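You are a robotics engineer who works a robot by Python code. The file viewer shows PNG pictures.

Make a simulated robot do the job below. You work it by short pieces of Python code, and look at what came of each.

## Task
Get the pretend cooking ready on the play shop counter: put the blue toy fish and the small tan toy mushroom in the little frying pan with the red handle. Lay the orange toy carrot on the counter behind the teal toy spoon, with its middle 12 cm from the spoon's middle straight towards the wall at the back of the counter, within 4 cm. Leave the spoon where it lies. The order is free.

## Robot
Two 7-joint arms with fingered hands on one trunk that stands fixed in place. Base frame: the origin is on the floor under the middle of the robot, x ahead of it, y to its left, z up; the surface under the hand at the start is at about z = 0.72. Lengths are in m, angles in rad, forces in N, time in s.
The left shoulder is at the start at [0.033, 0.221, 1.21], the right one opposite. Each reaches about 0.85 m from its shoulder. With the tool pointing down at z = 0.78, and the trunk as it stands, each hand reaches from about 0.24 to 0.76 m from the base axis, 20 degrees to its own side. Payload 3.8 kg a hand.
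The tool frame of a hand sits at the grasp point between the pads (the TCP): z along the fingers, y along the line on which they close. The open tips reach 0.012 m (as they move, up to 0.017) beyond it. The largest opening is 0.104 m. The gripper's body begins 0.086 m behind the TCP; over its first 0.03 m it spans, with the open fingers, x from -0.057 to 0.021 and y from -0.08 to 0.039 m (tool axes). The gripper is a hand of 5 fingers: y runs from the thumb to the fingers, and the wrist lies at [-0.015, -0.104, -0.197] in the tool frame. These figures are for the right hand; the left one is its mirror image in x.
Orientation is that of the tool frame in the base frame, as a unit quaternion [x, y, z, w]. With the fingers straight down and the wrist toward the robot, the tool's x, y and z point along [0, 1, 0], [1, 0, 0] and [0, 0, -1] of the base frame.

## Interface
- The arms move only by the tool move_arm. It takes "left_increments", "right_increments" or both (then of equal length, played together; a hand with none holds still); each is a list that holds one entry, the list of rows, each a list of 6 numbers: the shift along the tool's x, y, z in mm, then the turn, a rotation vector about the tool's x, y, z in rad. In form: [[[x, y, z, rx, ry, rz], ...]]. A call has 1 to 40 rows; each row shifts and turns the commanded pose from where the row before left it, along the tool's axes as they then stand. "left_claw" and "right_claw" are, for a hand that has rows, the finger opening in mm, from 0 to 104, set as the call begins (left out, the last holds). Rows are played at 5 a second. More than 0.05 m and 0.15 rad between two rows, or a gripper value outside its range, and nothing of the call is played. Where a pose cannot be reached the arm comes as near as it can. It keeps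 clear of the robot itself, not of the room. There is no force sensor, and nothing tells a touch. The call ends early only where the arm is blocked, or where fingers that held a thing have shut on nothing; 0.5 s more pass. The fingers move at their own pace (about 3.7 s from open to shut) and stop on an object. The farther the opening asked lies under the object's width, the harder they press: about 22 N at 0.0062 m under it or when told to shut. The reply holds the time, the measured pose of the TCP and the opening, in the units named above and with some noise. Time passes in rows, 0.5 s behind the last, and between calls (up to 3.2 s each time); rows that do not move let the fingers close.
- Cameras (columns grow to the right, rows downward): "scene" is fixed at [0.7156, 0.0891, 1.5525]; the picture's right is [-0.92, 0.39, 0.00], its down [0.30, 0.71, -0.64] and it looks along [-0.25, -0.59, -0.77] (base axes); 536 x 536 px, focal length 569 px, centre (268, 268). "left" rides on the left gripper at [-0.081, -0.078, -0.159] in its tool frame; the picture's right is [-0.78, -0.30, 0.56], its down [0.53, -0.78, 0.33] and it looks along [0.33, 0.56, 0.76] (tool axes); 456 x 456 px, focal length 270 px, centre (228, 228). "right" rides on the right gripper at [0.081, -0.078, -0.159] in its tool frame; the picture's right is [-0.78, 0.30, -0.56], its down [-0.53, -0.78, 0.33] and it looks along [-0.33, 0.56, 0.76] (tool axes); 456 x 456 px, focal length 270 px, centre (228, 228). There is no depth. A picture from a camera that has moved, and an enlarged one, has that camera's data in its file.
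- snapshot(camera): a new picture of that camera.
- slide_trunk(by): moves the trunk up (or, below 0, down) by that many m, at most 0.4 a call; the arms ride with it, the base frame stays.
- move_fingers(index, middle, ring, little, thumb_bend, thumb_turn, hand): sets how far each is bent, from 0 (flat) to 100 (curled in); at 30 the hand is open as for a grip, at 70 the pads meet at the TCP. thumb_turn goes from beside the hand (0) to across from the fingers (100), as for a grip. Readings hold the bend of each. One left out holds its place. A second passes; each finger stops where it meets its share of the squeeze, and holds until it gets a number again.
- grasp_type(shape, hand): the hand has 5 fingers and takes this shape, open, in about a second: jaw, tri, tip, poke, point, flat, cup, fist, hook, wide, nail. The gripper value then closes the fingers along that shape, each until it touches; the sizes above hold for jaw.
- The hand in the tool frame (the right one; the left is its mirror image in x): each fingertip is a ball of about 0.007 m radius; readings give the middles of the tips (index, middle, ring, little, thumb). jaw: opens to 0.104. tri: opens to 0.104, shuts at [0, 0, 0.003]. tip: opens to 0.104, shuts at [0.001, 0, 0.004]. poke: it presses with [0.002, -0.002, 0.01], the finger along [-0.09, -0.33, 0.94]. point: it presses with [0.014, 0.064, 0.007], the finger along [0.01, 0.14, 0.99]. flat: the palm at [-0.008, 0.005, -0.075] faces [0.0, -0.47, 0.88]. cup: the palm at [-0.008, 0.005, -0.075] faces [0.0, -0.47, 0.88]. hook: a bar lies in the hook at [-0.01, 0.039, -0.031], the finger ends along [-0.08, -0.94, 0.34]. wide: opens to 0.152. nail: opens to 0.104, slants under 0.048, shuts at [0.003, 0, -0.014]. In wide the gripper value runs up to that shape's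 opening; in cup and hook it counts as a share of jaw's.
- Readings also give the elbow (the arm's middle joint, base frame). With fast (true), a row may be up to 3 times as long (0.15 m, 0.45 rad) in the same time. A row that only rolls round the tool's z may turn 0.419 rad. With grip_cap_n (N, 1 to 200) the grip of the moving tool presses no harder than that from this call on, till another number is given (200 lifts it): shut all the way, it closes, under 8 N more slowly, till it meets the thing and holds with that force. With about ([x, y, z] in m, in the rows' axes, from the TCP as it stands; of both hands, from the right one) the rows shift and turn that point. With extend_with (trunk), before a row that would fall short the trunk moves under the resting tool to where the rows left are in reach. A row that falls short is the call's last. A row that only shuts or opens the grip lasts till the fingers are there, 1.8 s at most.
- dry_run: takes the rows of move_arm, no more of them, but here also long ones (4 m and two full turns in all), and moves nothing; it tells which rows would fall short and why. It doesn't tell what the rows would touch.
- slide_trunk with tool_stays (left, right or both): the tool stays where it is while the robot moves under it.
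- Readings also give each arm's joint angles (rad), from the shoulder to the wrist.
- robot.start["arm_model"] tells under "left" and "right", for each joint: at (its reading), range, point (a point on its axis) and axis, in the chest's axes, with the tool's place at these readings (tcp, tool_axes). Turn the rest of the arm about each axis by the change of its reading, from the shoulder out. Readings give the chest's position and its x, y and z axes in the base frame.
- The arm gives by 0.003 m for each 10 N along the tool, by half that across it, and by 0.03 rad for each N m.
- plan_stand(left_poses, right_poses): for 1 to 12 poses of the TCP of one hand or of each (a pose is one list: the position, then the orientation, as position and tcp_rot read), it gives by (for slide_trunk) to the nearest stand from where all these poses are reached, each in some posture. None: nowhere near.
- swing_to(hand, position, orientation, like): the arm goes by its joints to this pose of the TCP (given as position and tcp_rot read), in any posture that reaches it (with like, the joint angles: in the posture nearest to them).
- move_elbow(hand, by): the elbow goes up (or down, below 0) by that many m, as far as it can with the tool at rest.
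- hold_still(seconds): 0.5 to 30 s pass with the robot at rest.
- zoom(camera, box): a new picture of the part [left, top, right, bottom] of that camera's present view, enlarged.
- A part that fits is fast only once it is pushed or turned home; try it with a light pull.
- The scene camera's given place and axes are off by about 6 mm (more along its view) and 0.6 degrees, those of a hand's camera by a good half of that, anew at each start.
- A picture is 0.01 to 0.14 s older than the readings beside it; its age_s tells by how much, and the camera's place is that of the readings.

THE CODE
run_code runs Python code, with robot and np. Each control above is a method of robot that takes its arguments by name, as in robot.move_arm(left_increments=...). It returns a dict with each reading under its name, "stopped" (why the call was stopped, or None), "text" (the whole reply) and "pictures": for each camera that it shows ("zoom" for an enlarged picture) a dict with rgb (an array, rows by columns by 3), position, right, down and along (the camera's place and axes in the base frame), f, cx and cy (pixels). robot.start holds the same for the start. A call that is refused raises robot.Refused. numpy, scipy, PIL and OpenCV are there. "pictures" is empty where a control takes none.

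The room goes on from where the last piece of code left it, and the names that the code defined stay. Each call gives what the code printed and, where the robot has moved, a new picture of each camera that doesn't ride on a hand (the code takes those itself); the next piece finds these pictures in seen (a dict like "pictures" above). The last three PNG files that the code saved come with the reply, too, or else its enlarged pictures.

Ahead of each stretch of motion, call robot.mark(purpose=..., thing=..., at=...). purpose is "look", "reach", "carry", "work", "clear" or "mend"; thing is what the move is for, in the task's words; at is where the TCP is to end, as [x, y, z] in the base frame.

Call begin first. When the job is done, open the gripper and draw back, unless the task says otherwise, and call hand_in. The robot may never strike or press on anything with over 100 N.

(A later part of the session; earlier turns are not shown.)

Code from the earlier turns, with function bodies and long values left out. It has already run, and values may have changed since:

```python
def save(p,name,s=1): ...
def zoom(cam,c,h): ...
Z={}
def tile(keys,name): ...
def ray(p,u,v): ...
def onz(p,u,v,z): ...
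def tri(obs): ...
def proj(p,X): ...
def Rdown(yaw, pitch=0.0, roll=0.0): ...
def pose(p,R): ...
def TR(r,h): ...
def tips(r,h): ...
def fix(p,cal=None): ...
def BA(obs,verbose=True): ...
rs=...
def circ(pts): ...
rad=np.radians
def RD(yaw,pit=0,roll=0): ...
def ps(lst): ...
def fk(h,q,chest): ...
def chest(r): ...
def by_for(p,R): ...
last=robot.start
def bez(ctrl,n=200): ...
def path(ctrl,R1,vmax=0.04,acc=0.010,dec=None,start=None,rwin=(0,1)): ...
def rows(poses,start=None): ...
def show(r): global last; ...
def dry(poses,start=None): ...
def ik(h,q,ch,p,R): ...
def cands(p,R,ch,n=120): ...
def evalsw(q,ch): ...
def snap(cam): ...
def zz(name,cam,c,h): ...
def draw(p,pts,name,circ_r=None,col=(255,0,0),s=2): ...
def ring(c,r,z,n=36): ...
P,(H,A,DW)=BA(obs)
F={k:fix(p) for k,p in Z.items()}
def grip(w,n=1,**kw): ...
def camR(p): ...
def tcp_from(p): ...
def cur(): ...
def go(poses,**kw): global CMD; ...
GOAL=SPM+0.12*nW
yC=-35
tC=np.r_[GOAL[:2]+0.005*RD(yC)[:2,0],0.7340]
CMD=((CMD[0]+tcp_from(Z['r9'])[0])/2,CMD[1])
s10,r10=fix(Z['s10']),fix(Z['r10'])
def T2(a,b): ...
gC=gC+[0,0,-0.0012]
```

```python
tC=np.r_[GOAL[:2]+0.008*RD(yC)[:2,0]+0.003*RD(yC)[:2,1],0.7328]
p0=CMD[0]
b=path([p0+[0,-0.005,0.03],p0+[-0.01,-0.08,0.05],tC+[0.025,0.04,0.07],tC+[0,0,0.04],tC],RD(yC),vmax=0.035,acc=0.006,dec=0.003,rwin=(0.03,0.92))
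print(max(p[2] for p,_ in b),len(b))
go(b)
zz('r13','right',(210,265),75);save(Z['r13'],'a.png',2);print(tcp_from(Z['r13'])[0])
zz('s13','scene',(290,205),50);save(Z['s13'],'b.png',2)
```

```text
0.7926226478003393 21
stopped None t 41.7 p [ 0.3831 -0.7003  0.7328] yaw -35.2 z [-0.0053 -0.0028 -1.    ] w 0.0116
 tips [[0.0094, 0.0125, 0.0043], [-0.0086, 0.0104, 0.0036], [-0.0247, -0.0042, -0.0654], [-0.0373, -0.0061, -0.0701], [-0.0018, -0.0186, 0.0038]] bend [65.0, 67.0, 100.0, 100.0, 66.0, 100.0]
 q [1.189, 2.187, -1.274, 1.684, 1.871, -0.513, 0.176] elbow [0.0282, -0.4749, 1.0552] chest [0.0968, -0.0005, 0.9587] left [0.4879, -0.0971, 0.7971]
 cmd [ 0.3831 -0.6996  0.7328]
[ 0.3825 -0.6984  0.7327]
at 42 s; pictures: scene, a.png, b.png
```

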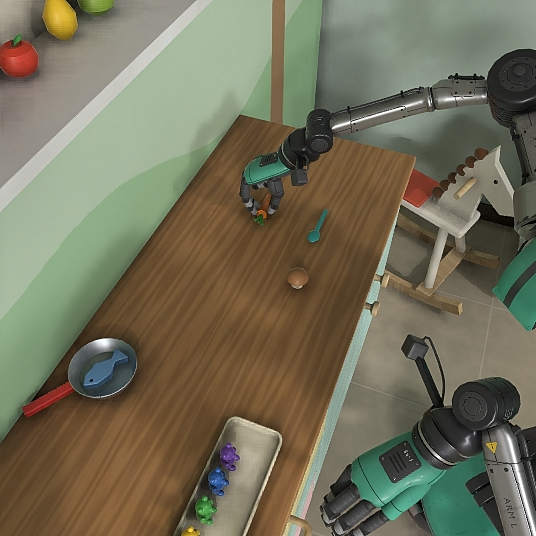

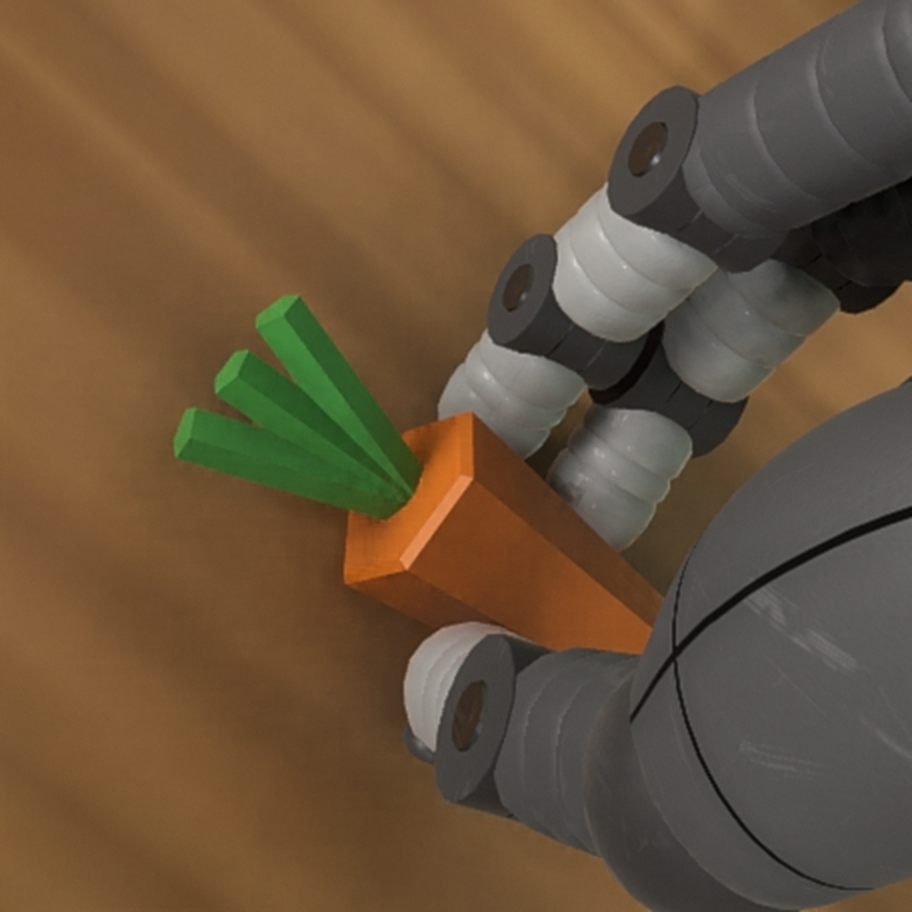

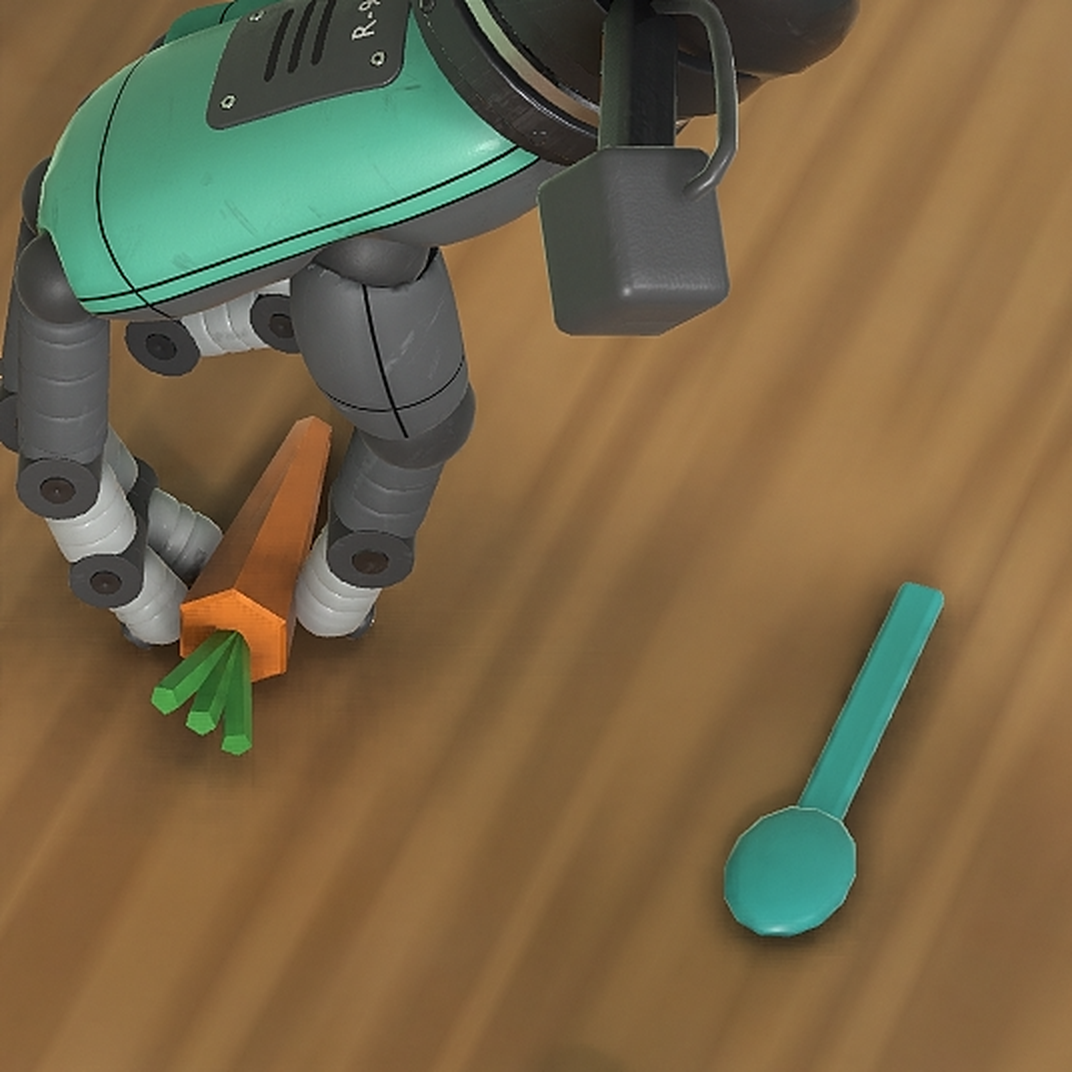

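```python
s6=fix(Z['s6'])
rim6=[(400,505),(410,445),(440,380),(490,322),(560,268),(645,232),(755,217),(840,233),(912,270),(958,325),(982,410),(968,500),(930,578),(870,640),(765,698),(675,717),(590,714),(500,683),(445,635),(412,575)]
c6=circ([onz(s6,u/2,v/2,0.7418) for u,v in rim6]);print(c6,circ([onz(F['s_pan'],u,v,0.7418) for u,v in rs]))
PC2=c6[0][:2]
fo6={'nose':(532,610),'hL':(549,524),'bL':(635,430),'wL':(767,390),'tA':(804,306),'tB':(906,380),'wR':(798,420),'bR':(762,520),'hR':(652,598)}
for zt in (0.7325,0.734):
    FP=np.array([onz(s6,u/2,v/2,zt)[:2] for u,v in fo6.values()])
    print(zt,np.linalg.norm(FP-PC2,axis=1))
def dpoly(x,poly):
    ds=[]
    for a,b in zip(poly,np.roll(poly,-1,0)):
        t=np.clip((x-a)@(b-a)/((b-a)@(b-a)),0,1);ds.append(np.linalg.norm(x-a-t*(b-a)))
    return min(ds)
for zt in (0.7325,0.734):
  FP=np.array([onz(s6,u/2,v/2,zt)[:2] for u,v in fo6.values()])
  for a0 in (-97,153):
    best=max(((min(dpoly(PC2+r*np.array([np.cos(rad(a)),np.sin(rad(a))]),FP)-0.0125,0.043-r-0.0105),r,a) for r in np.arange(0.02,0.036,0.0005) for a in range(a0-25,a0+25)))
    print(zt,best,PC2+best[1]*np.array([np.cos(rad(best[2])),np.sin(rad(best[2]))]))
zz('s14','scene',(103,368),40);save(Z['s14'],'a.png',2)
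R14=snap('right');save(R14,'b.png',2)
```

```text
(array([ 0.7652, -0.4522,  0.0553]), np.float64(0.0005677304473683045)) (array([ 0.7633, -0.4495,  0.0553]), np.float64(0.0008379418887081991))
0.7325 [0.0392 0.0298 0.0198 0.0225 0.0422 0.0424 0.0211 0.0149 0.0256]
0.734 [0.0394 0.0296 0.0188 0.0219 0.0414 0.0422 0.0208 0.0158 0.0263]
0.7325 (np.float64(0.0014999999999999857), np.float64(0.03100000000000001), -84) [ 0.7685 -0.483 ]
0.7325 (np.float64(0.002999999999999987), np.float64(0.02950000000000001), 158) [ 0.7379 -0.4411]
0.734 (np.float64(0.001999999999999986), np.float64(0.03050000000000001), -84) [ 0.7684 -0.4825]
0.734 (np.float64(0.0028915476788150107), np.float64(0.02950000000000001), 149) [ 0.7399 -0.437 ]
at 42 s; pictures: a.png, b.png
```

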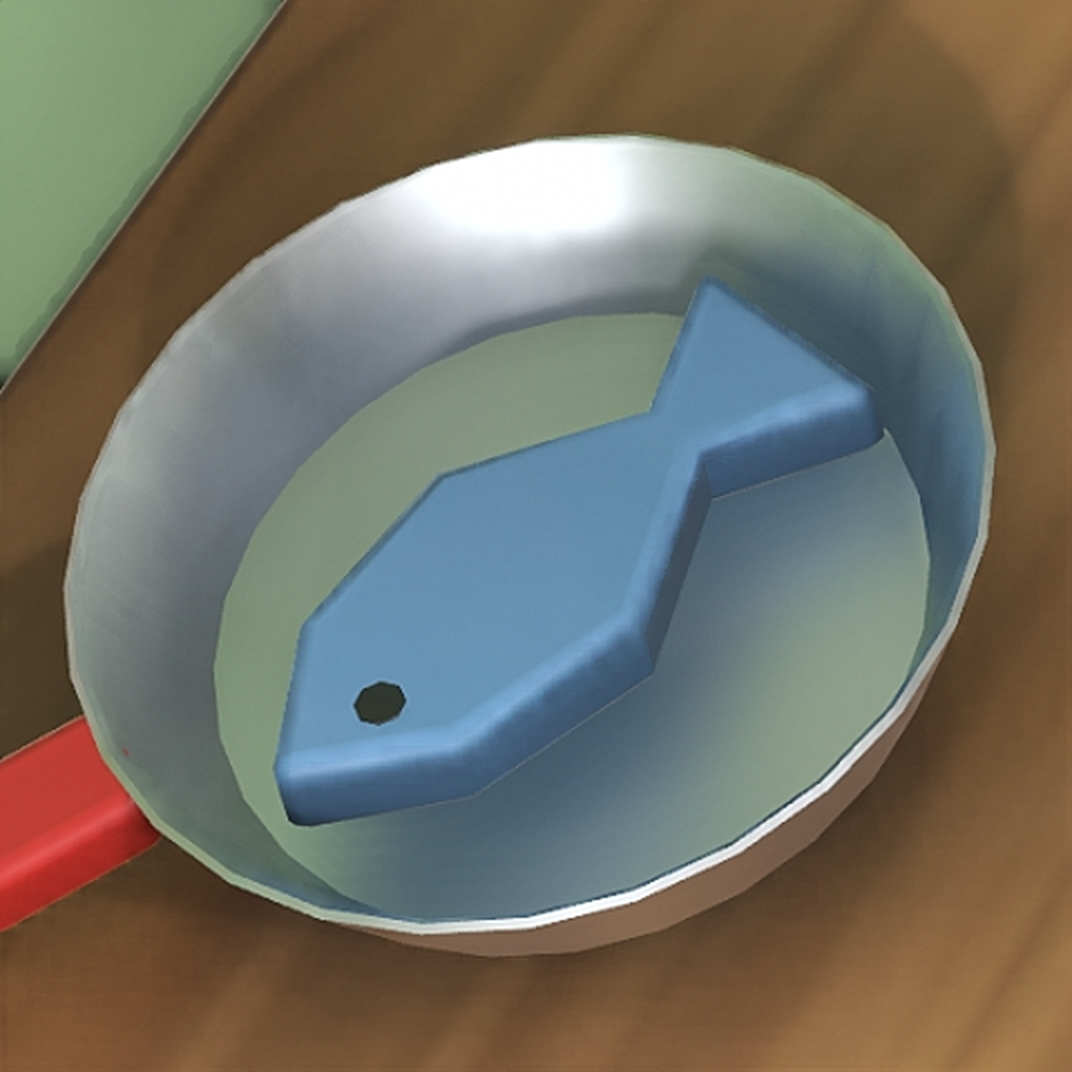

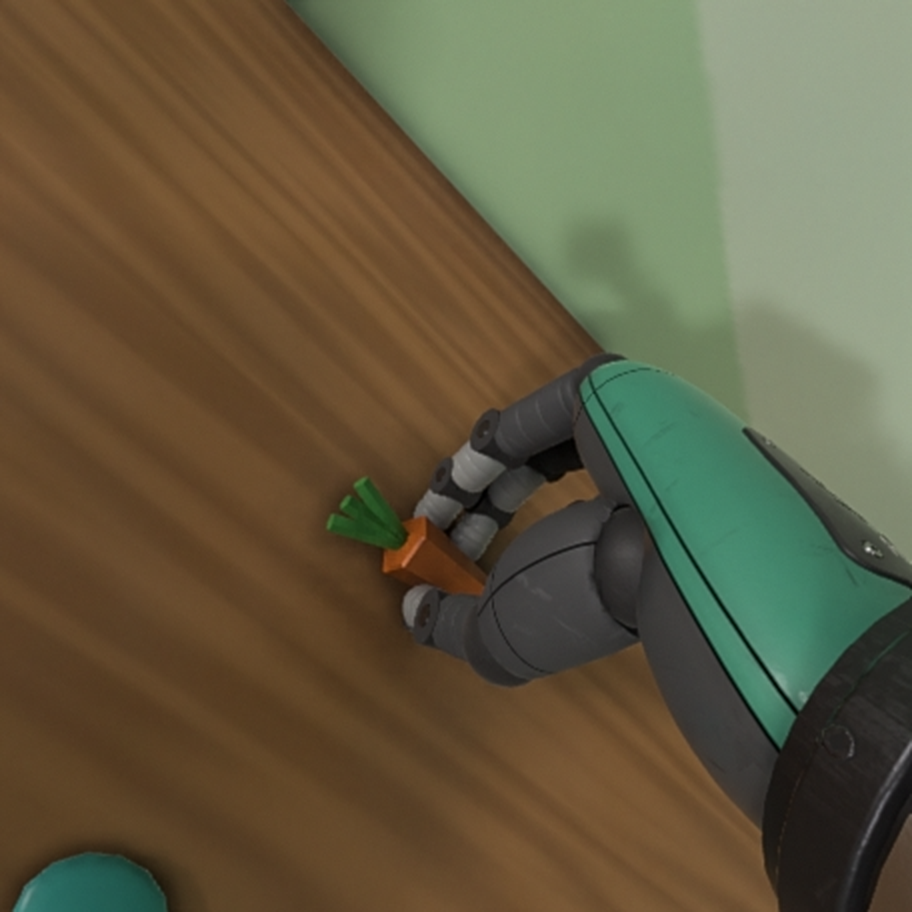

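```python
for a in (-84,-90,-95,-100): print(a,[round(dpoly(PC2+r*np.array([np.cos(rad(a)),np.sin(rad(a))]),FP),4) for r in (0.028,0.03,0.032)])
gM=np.array([0.3944,-0.5003,0.7452])+0.002*RD(-22)[:,0]
tM=np.r_[PC2+0.030*np.array([np.cos(rad(-95)),np.sin(rad(-95))]),0.750]+0.002*RD(-7)[:,0]
c=path([tC+[0,0,0.05],tC+[0,0.0,0.09],gM+[0,-0.02,0.085],gM+[0,0,0.038]],RD(-22),vmax=0.035,acc=0.006,dec=0.006,rwin=(0.2,1))
c2=path([gM],RD(-22),start=c[-1],vmax=0.05,acc=0.05)
d=path([gM+[0,0,0.08],tM+[0,0,0.08],tM],RD(-7),start=c2[-1],vmax=0.04,acc=0.05)
t=robot.dry_run(right_increments=[rows(c+c2+d)])['text'];print(t)
robot.mark(purpose='clear',thing='orange toy carrot',at=[float(v) for v in tC])
grip(38)
if 'fall short' not in t:
    robot.mark(purpose='reach',thing='small tan toy mushroom',at=[float(v) for v in gM])
    go(c,right_claw=58)
zz('r15','right',(200,275),80);draw(Z['r15'],[np.r_[P['mush'],0.02],P['mush']],'a.png');print(tcp_from(Z['r15'])[0])
zz('s15','scene',(298,265),44);save(Z['s15'],'b.png',2)
```

```text
-84 [np.float64(0.0121), np.float64(0.0141), np.float64(0.016)]
-90 [np.float64(0.0124), np.float64(0.0144), np.float64(0.0164)]
-95 [np.float64(0.0124), np.float64(0.0144), np.float64(0.0164)]
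-100 [np.float64(0.0122), np.float64(0.0141), np.float64(0.0161)]
every row is in reach
right fingertips at the last pose, as now bent (base frame): [[0.777, -0.473, 0.746], [0.772, -0.491, 0.746], [0.756, -0.505, 0.815], [0.752, -0.517, 0.82], [0.744, -0.479, 0.746]]
stopped None t 43.4 p [ 0.3835 -0.6998  0.7329] yaw -35.2 z [-0.0053 -0.0028 -1.    ] w 0.0392
 tips [[0.0089, 0.0263, 0.0039], [-0.0096, 0.0259, 0.0045], [-0.0252, -0.0057, -0.0557], [-0.0373, -0.0079, -0.0633], [0.0001, -0.027, 0.0023]] bend [55.0, 55.0, 96.0, 97.0, 55.0, 100.0]
 q [1.189, 2.187, -1.272, 1.686, 1.869, -0.513, 0.18] elbow [0.0282, -0.4749, 1.0552] chest [0.0968, -0.0005, 0.9587] left [0.488, -0.0971, 0.7971]
stopped None t 46.7 p [ 0.3952 -0.4982  0.7831] yaw -22.0 z [ 0.  0. -1.] w 0.0568
 tips [[0.0088, 0.0355, 0.0042], [-0.0071, 0.036, 0.0045], [-0.0255, -0.0075, -0.0559], [-0.0362, -0.0079, -0.0621], [0.0001, -0.0373, 0.0025]] bend [48.0, 48.0, 95.0, 96.0, 50.0, 100.0]
 q [1.37, 2.419, -1.122, 2.332, 1.576, -0.674, 0.55] elbow [-0.0302, -0.43, 1.0676] chest [0.0969, -0.0005, 0.9586] left [0.488, -0.0972, 0.797]
 cmd [ 0.3951 -0.4984  0.7832]
[ 0.3944 -0.4975  0.7824]
at 47 s; pictures: scene, a.png, b.png
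```

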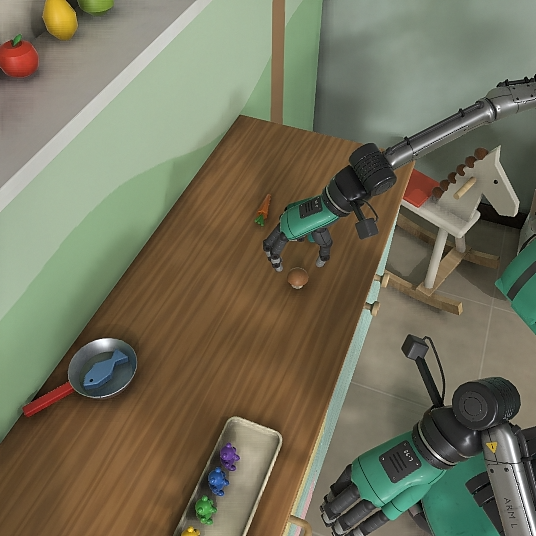

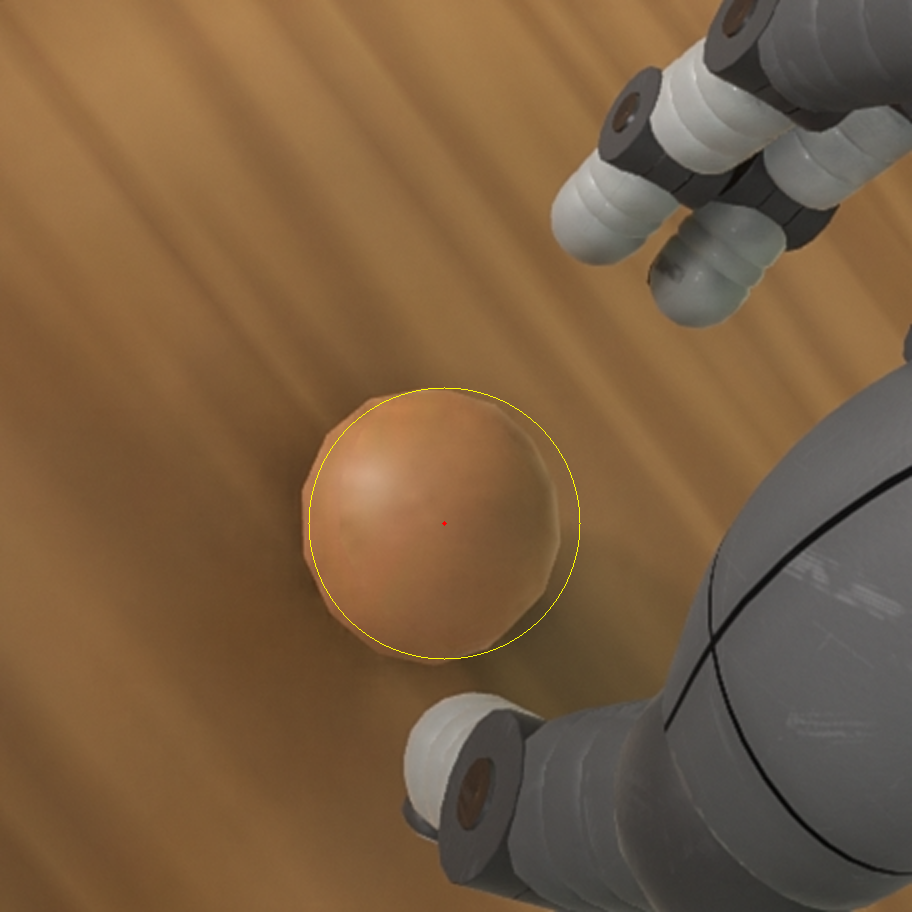

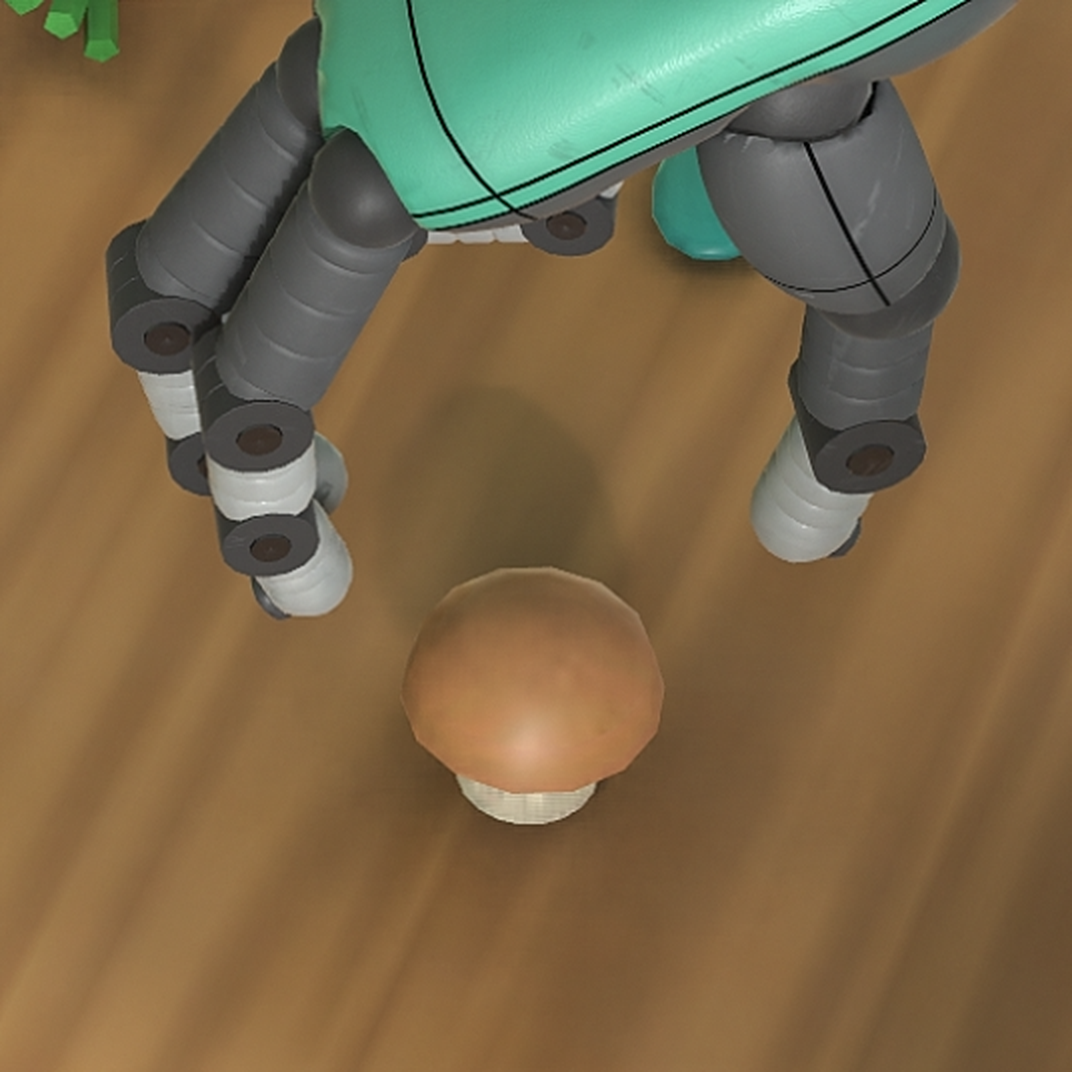

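```python
s15,r15=fix(Z['s15']),fix(Z['r15'])
sr=[(402,690),(415,740),(462,778),(525,793),(585,790),(628,770),(655,735),(664,690)]
hr=[(420,390),(371,399),(328,433),(302,492),(303,555),(330,612),(378,652),(432,664)]
h1=[(186,574),(163,604),(146,650),(146,705),(160,760),(192,790)]
for z in (0.736,0.738,0.740,0.742):
    print(z,circ([onz(s15,u/2,v/2,z) for u,v in sr])[0],circ([onz(r15,u/2,v/2,z) for u,v in hr])[0],circ([onz(F['r1_mush'],u,v-456,z) for u,v in h1])[0])
print('stem',circ([onz(s15,u/2,v/2,0.7197) for u,v in [(457,775),(465,799),(490,818),(528,825),(565,818),(590,799),(597,782)]]))
print('thumb',tri([(s15,803/2,510/2),(r15,472/2,760/2)]),tips(last,'right')[4]);print('index',tri([(s15,307/2,571/2),(r15,600/2,216/2)]),tips(last,'right')[0])
zz('s16','scene',(298,279),16);save(Z['s16'],'a.png',2)
zz('s17','scene',(290,218),44);save(Z['s17'],'b.png',2)
```

```text
0.736 [ 0.3938 -0.5017  0.02  ] [ 0.3953 -0.5     0.0201] [ 0.3935 -0.5031  0.0206]
0.738 [ 0.3946 -0.5002  0.0199] [ 0.3948 -0.4989  0.0199] [ 0.3944 -0.5017  0.0205]
0.74 [ 0.3954 -0.4988  0.0199] [ 0.3944 -0.4979  0.0197] [ 0.3954 -0.5004  0.0203]
0.742 [ 0.3962 -0.4973  0.0198] [ 0.394  -0.4969  0.0195] [ 0.3963 -0.4991  0.0202]
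stem (array([ 0.3949, -0.5   ,  0.0109]), np.float64(0.0002269112137692677))
thumb (array([ 0.3602, -0.4845,  0.7808]), array([0.0005, 0.0005])) [ 0.3607 -0.4841  0.7806]
index (array([ 0.431 , -0.5039,  0.7783]), array([0.0006, 0.0006])) [ 0.4314 -0.5033  0.7789]
at 47 s; pictures: a.png, b.png
```

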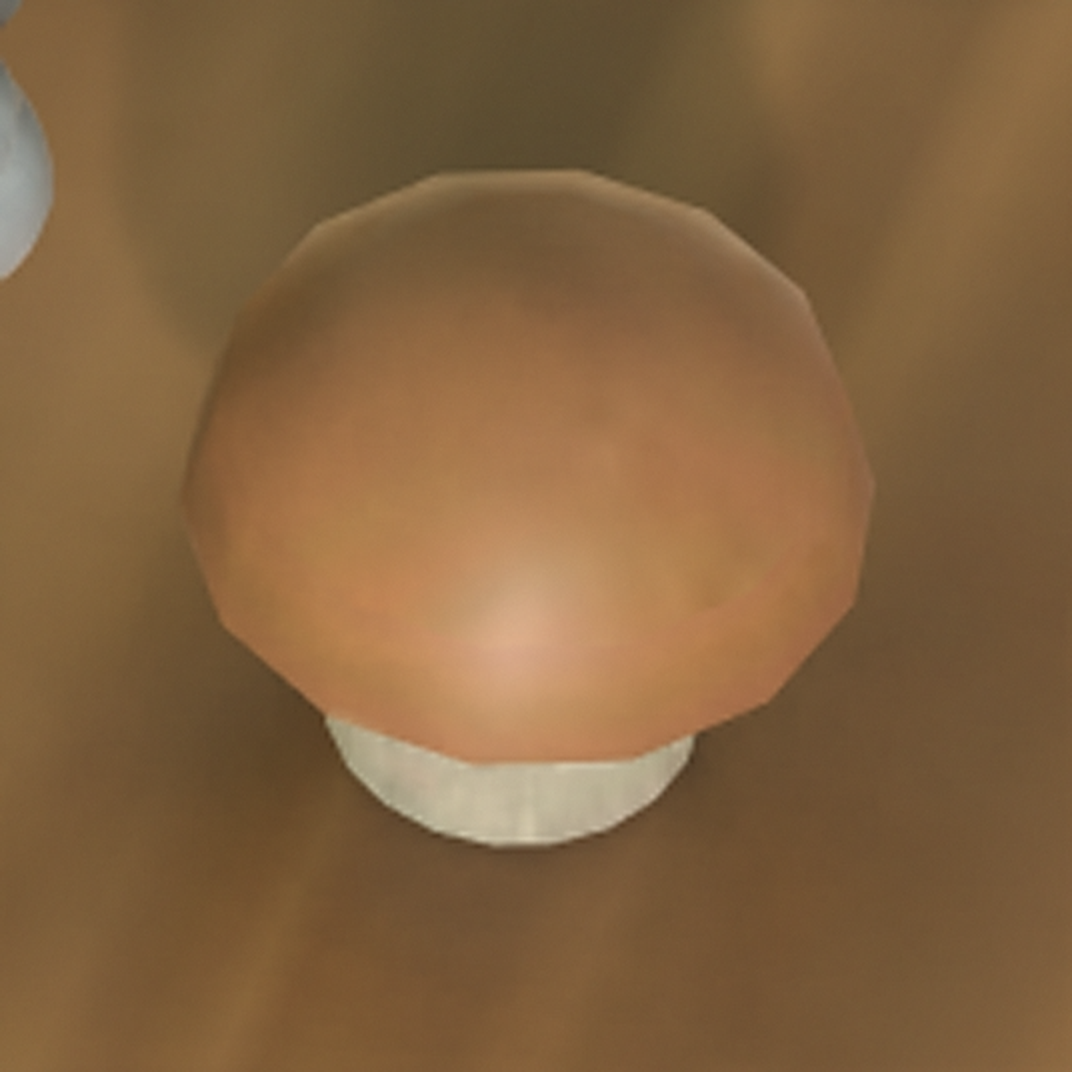

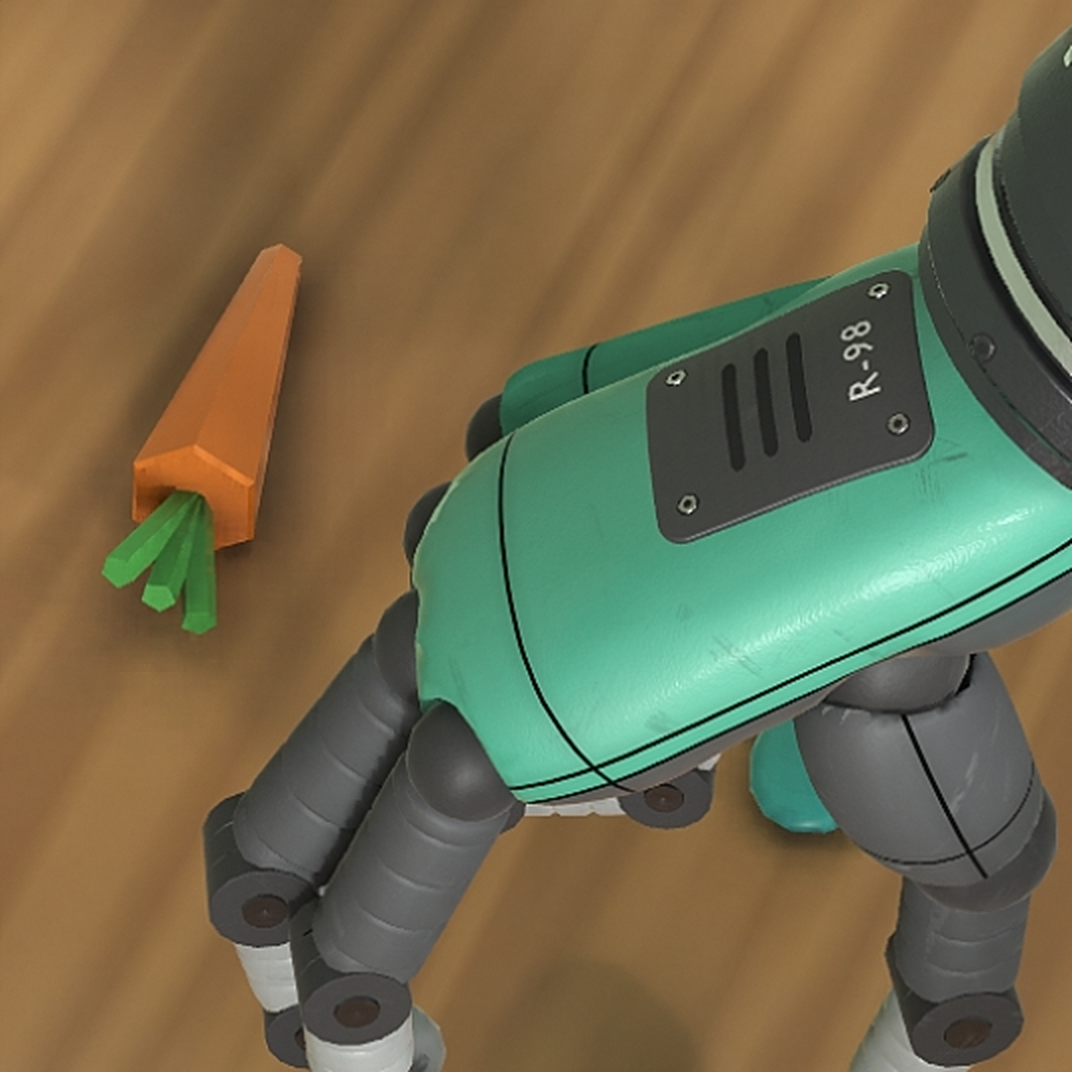

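```python
RM=RD(-22,2)
gM=np.array([0.3950,-0.4995,0.7412])+0.001*RD(-22)[:,0]+0.0008*RD(-22)[:,1]
go(path([gM],RM,vmax=0.02,acc=0.008,dec=0.003))
zz('t','right',(210,265),75);print(tcp_from(Z['t'])[0]);save(Z['t'],'c.png',2)
if last['stopped'] is None: grip(0,grip_cap_n=6)
zz('r18','right',(210,265),75);save(Z['r18'],'a.png',2);print(tcp_from(Z['r18'])[0])
zz('s18','scene',(298,265),44);save(Z['s18'],'b.png',2)
```

```text
stopped None t 48.6 p [ 0.3965 -0.4982  0.742 ] yaw -22.2 z [ 0.0283 -0.0099 -0.9996] w 0.0568
 tips [[0.0088, 0.0355, 0.0042], [-0.0071, 0.036, 0.0045], [-0.0255, -0.0075, -0.0559], [-0.0362, -0.0079, -0.0621], [0.0001, -0.0373, 0.0025]] bend [48.0, 48.0, 95.0, 96.0, 50.0, 100.0]
 q [1.328, 2.382, -1.243, 2.354, 1.337, -0.539, 0.716] elbow [-0.0228, -0.4416, 1.0678] chest [0.0968, -0.0004, 0.9586] left [0.488, -0.0971, 0.7971]
 cmd [ 0.3961 -0.4989  0.7412]
[ 0.3966 -0.4974  0.7406]
stopped None t 50.3 p [ 0.3965 -0.4984  0.7418] yaw -22.2 z [ 0.0283 -0.0099 -0.9996] w 0.0332
 tips [[0.0078, 0.0234, 0.0044], [-0.009, 0.0232, 0.0046], [-0.0253, -0.0066, -0.059], [-0.0361, -0.0076, -0.0652], [-0.0004, -0.0249, 0.0025]] bend [58.0, 57.0, 97.0, 98.0, 56.0, 100.0]
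 q [1.328, 2.382, -1.244, 2.353, 1.337, -0.539, 0.716] elbow [-0.0228, -0.4416, 1.0678] chest [0.0968, -0.0005, 0.9586] left [0.488, -0.0971, 0.797]
[ 0.3966 -0.4976  0.7405]
at 50 s; pictures: scene, c.png, a.png, b.png
```

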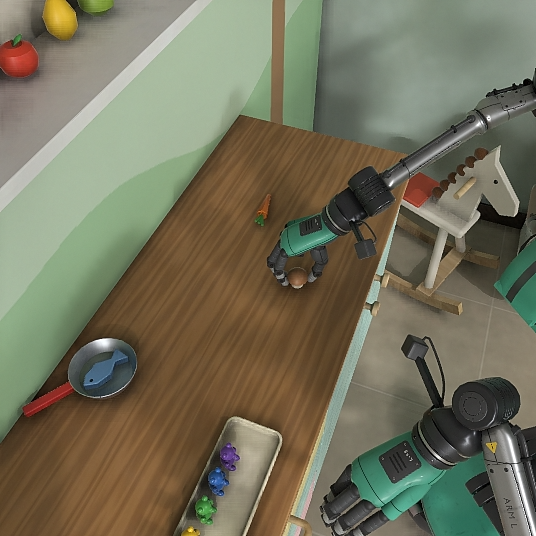

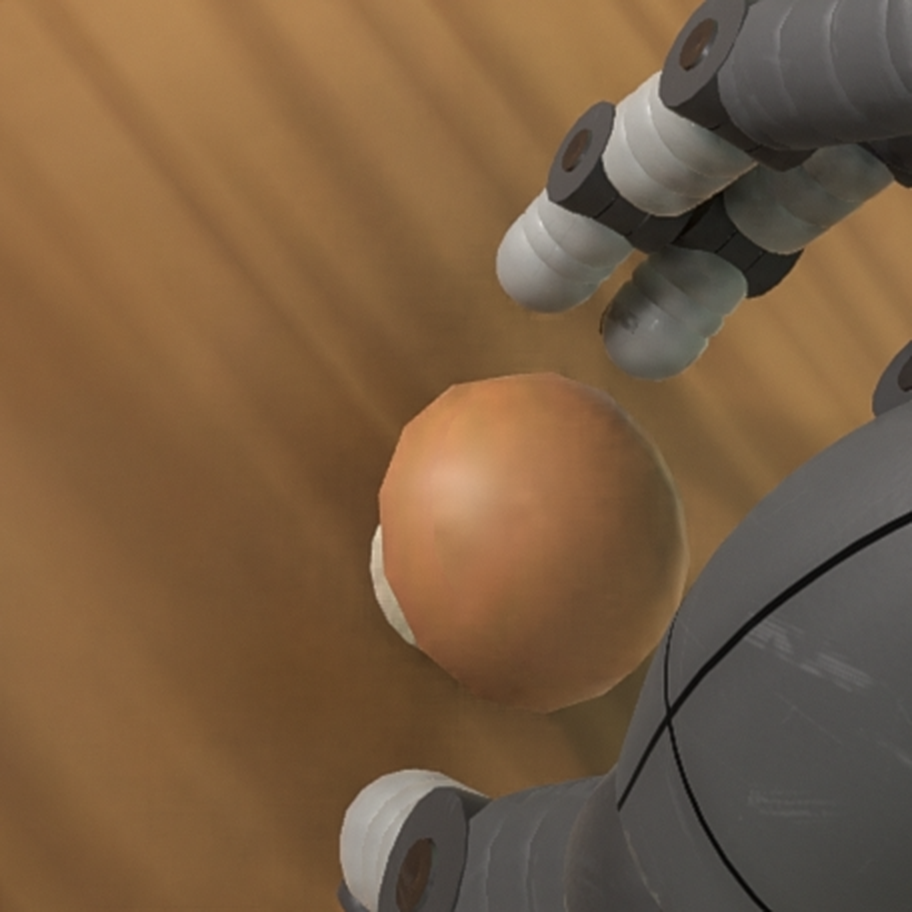

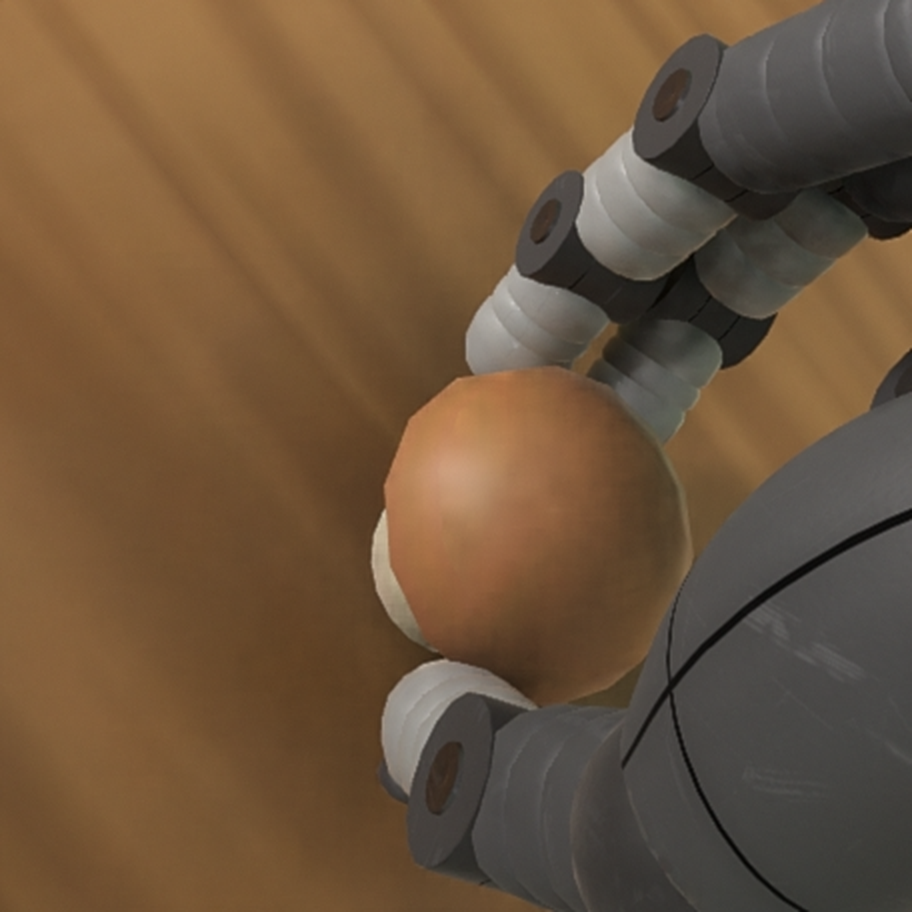

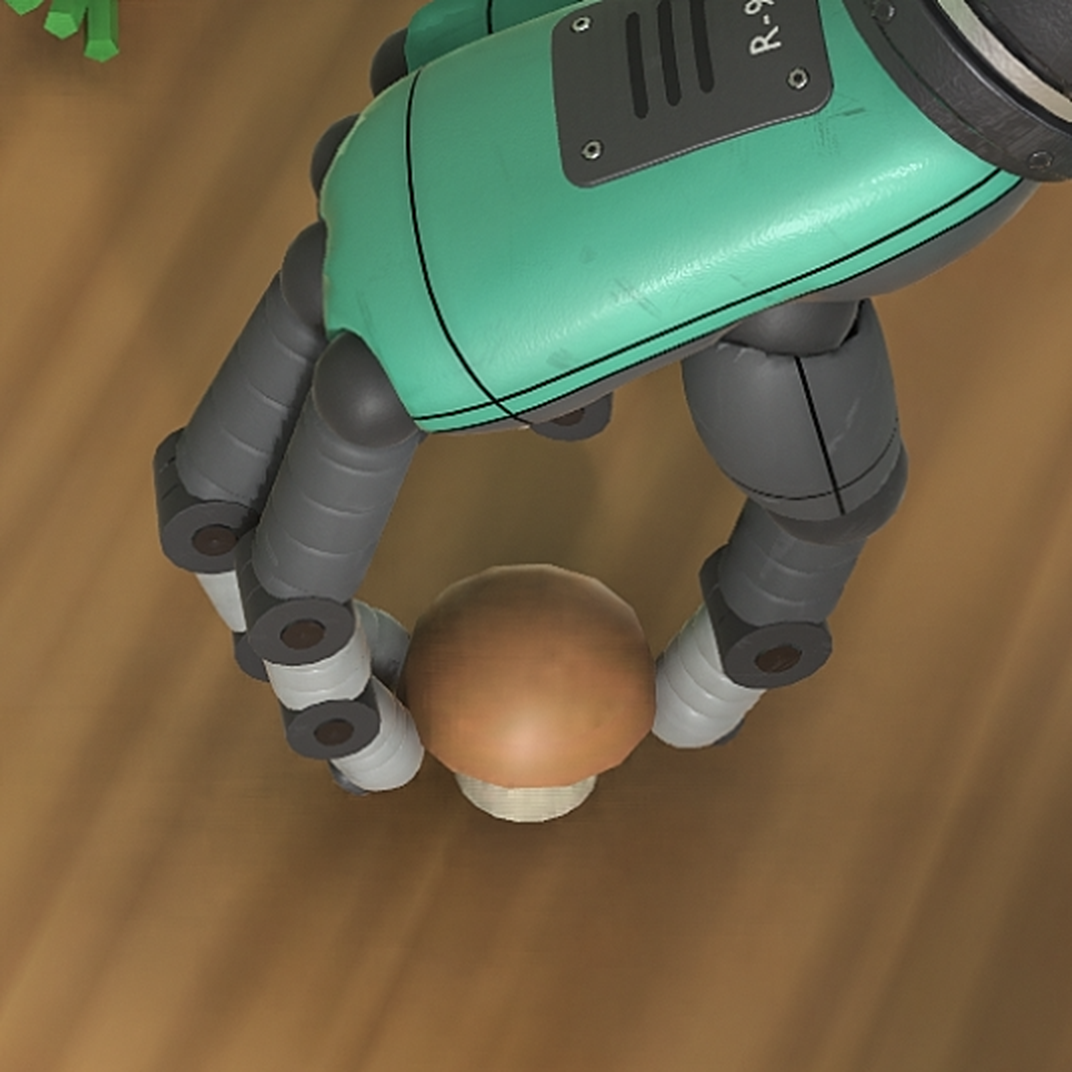

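```python
RT=RD(-7,2)
spot=PC2+0.0297*np.array([np.cos(rad(-95)),np.sin(rad(-95))])
tM=np.r_[spot,0.7475]+0.001*RD(-7)[:,0]
robot.mark(purpose='carry',thing='small tan toy mushroom',at=[float(v) for v in tM])
d=path([gM+[0,0,0.04],gM+[0.01,0,0.075],tM+[-0.03,0,0.07],tM+[0,0,0.05],tM+[0,0,0.024]],RT,vmax=0.035,acc=0.0035,dec=0.004,rwin=(0.08,0.92))
print(np.array([p for p,_ in d]))
t=robot.dry_run(right_increments=[rows(d+path([tM],RT,start=d[-1]))])['text'];print(t)
if 'fall short' not in t:
    go(d)
    zz('r19','right',(190,265),85);draw(Z['r19'],ring(PC2,0.0553,0.7418)+[np.r_[v,0.7335] for v in FP],'a.png');print(tcp_from(Z['r19'])[0])
    zz('s19','scene',(105,358),44);save(Z['s19'],'b.png',2)
```

```text
[[ 0.3961 -0.4989  0.7433]
 [ 0.3964 -0.4989  0.7488]
 [ 0.3984 -0.4988  0.7574]
 [ 0.405  -0.4985  0.7677]
 [ 0.4176 -0.4978  0.7771]
 [ 0.4351 -0.4969  0.7847]
 [ 0.4568 -0.4958  0.7909]
 [ 0.4823 -0.4945  0.796 ]
 [ 0.5114 -0.493   0.8   ]
 [ 0.5441 -0.4913  0.8029]
 [ 0.5786 -0.4896  0.8047]
 [ 0.6131 -0.4878  0.8052]
 [ 0.6466 -0.4861  0.8046]
 [ 0.6762 -0.4847  0.8029]
 [ 0.7018 -0.4834  0.8004]
 [ 0.7234 -0.4824  0.7969]
 [ 0.7407 -0.4816  0.7924]
 [ 0.7536 -0.4811  0.7867]
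 [ 0.7608 -0.4808  0.7798]
 [ 0.7627 -0.4808  0.7739]
 [ 0.7628 -0.4808  0.7715]]
every row is in reach
right fingertips at the last pose, as now bent (base frame): [[0.787, -0.477, 0.744], [0.785, -0.493, 0.744], [0.75, -0.505, 0.806], [0.748, -0.516, 0.812], [0.738, -0.479, 0.744]]
stopped None t 55.5 p [ 0.7622 -0.4825  0.7717] yaw -7.2 z [ 0.0322 -0.0063 -0.9995] w 0.0199
 tips [[0.0075, 0.0148, 0.0038], [-0.0077, 0.016, 0.0039], [-0.0252, -0.0051, -0.0631], [-0.0354, -0.006, -0.0691], [-0.0003, -0.0176, 0.0021]] bend [64.0, 63.0, 100.0, 100.0, 62.0, 100.0]
 q [1.606, 0.829, -0.654, 0.942, 0.955, -1.197, 0.017] elbow [0.324, -0.4245, 0.885] chest [0.097, -0.0005, 0.9584] left [0.488, -0.0971, 0.797]
 cmd [ 0.7628 -0.4808  0.7715]
[ 0.7619 -0.4812  0.7718]
at 56 s; pictures: scene, a.png, b.png
```

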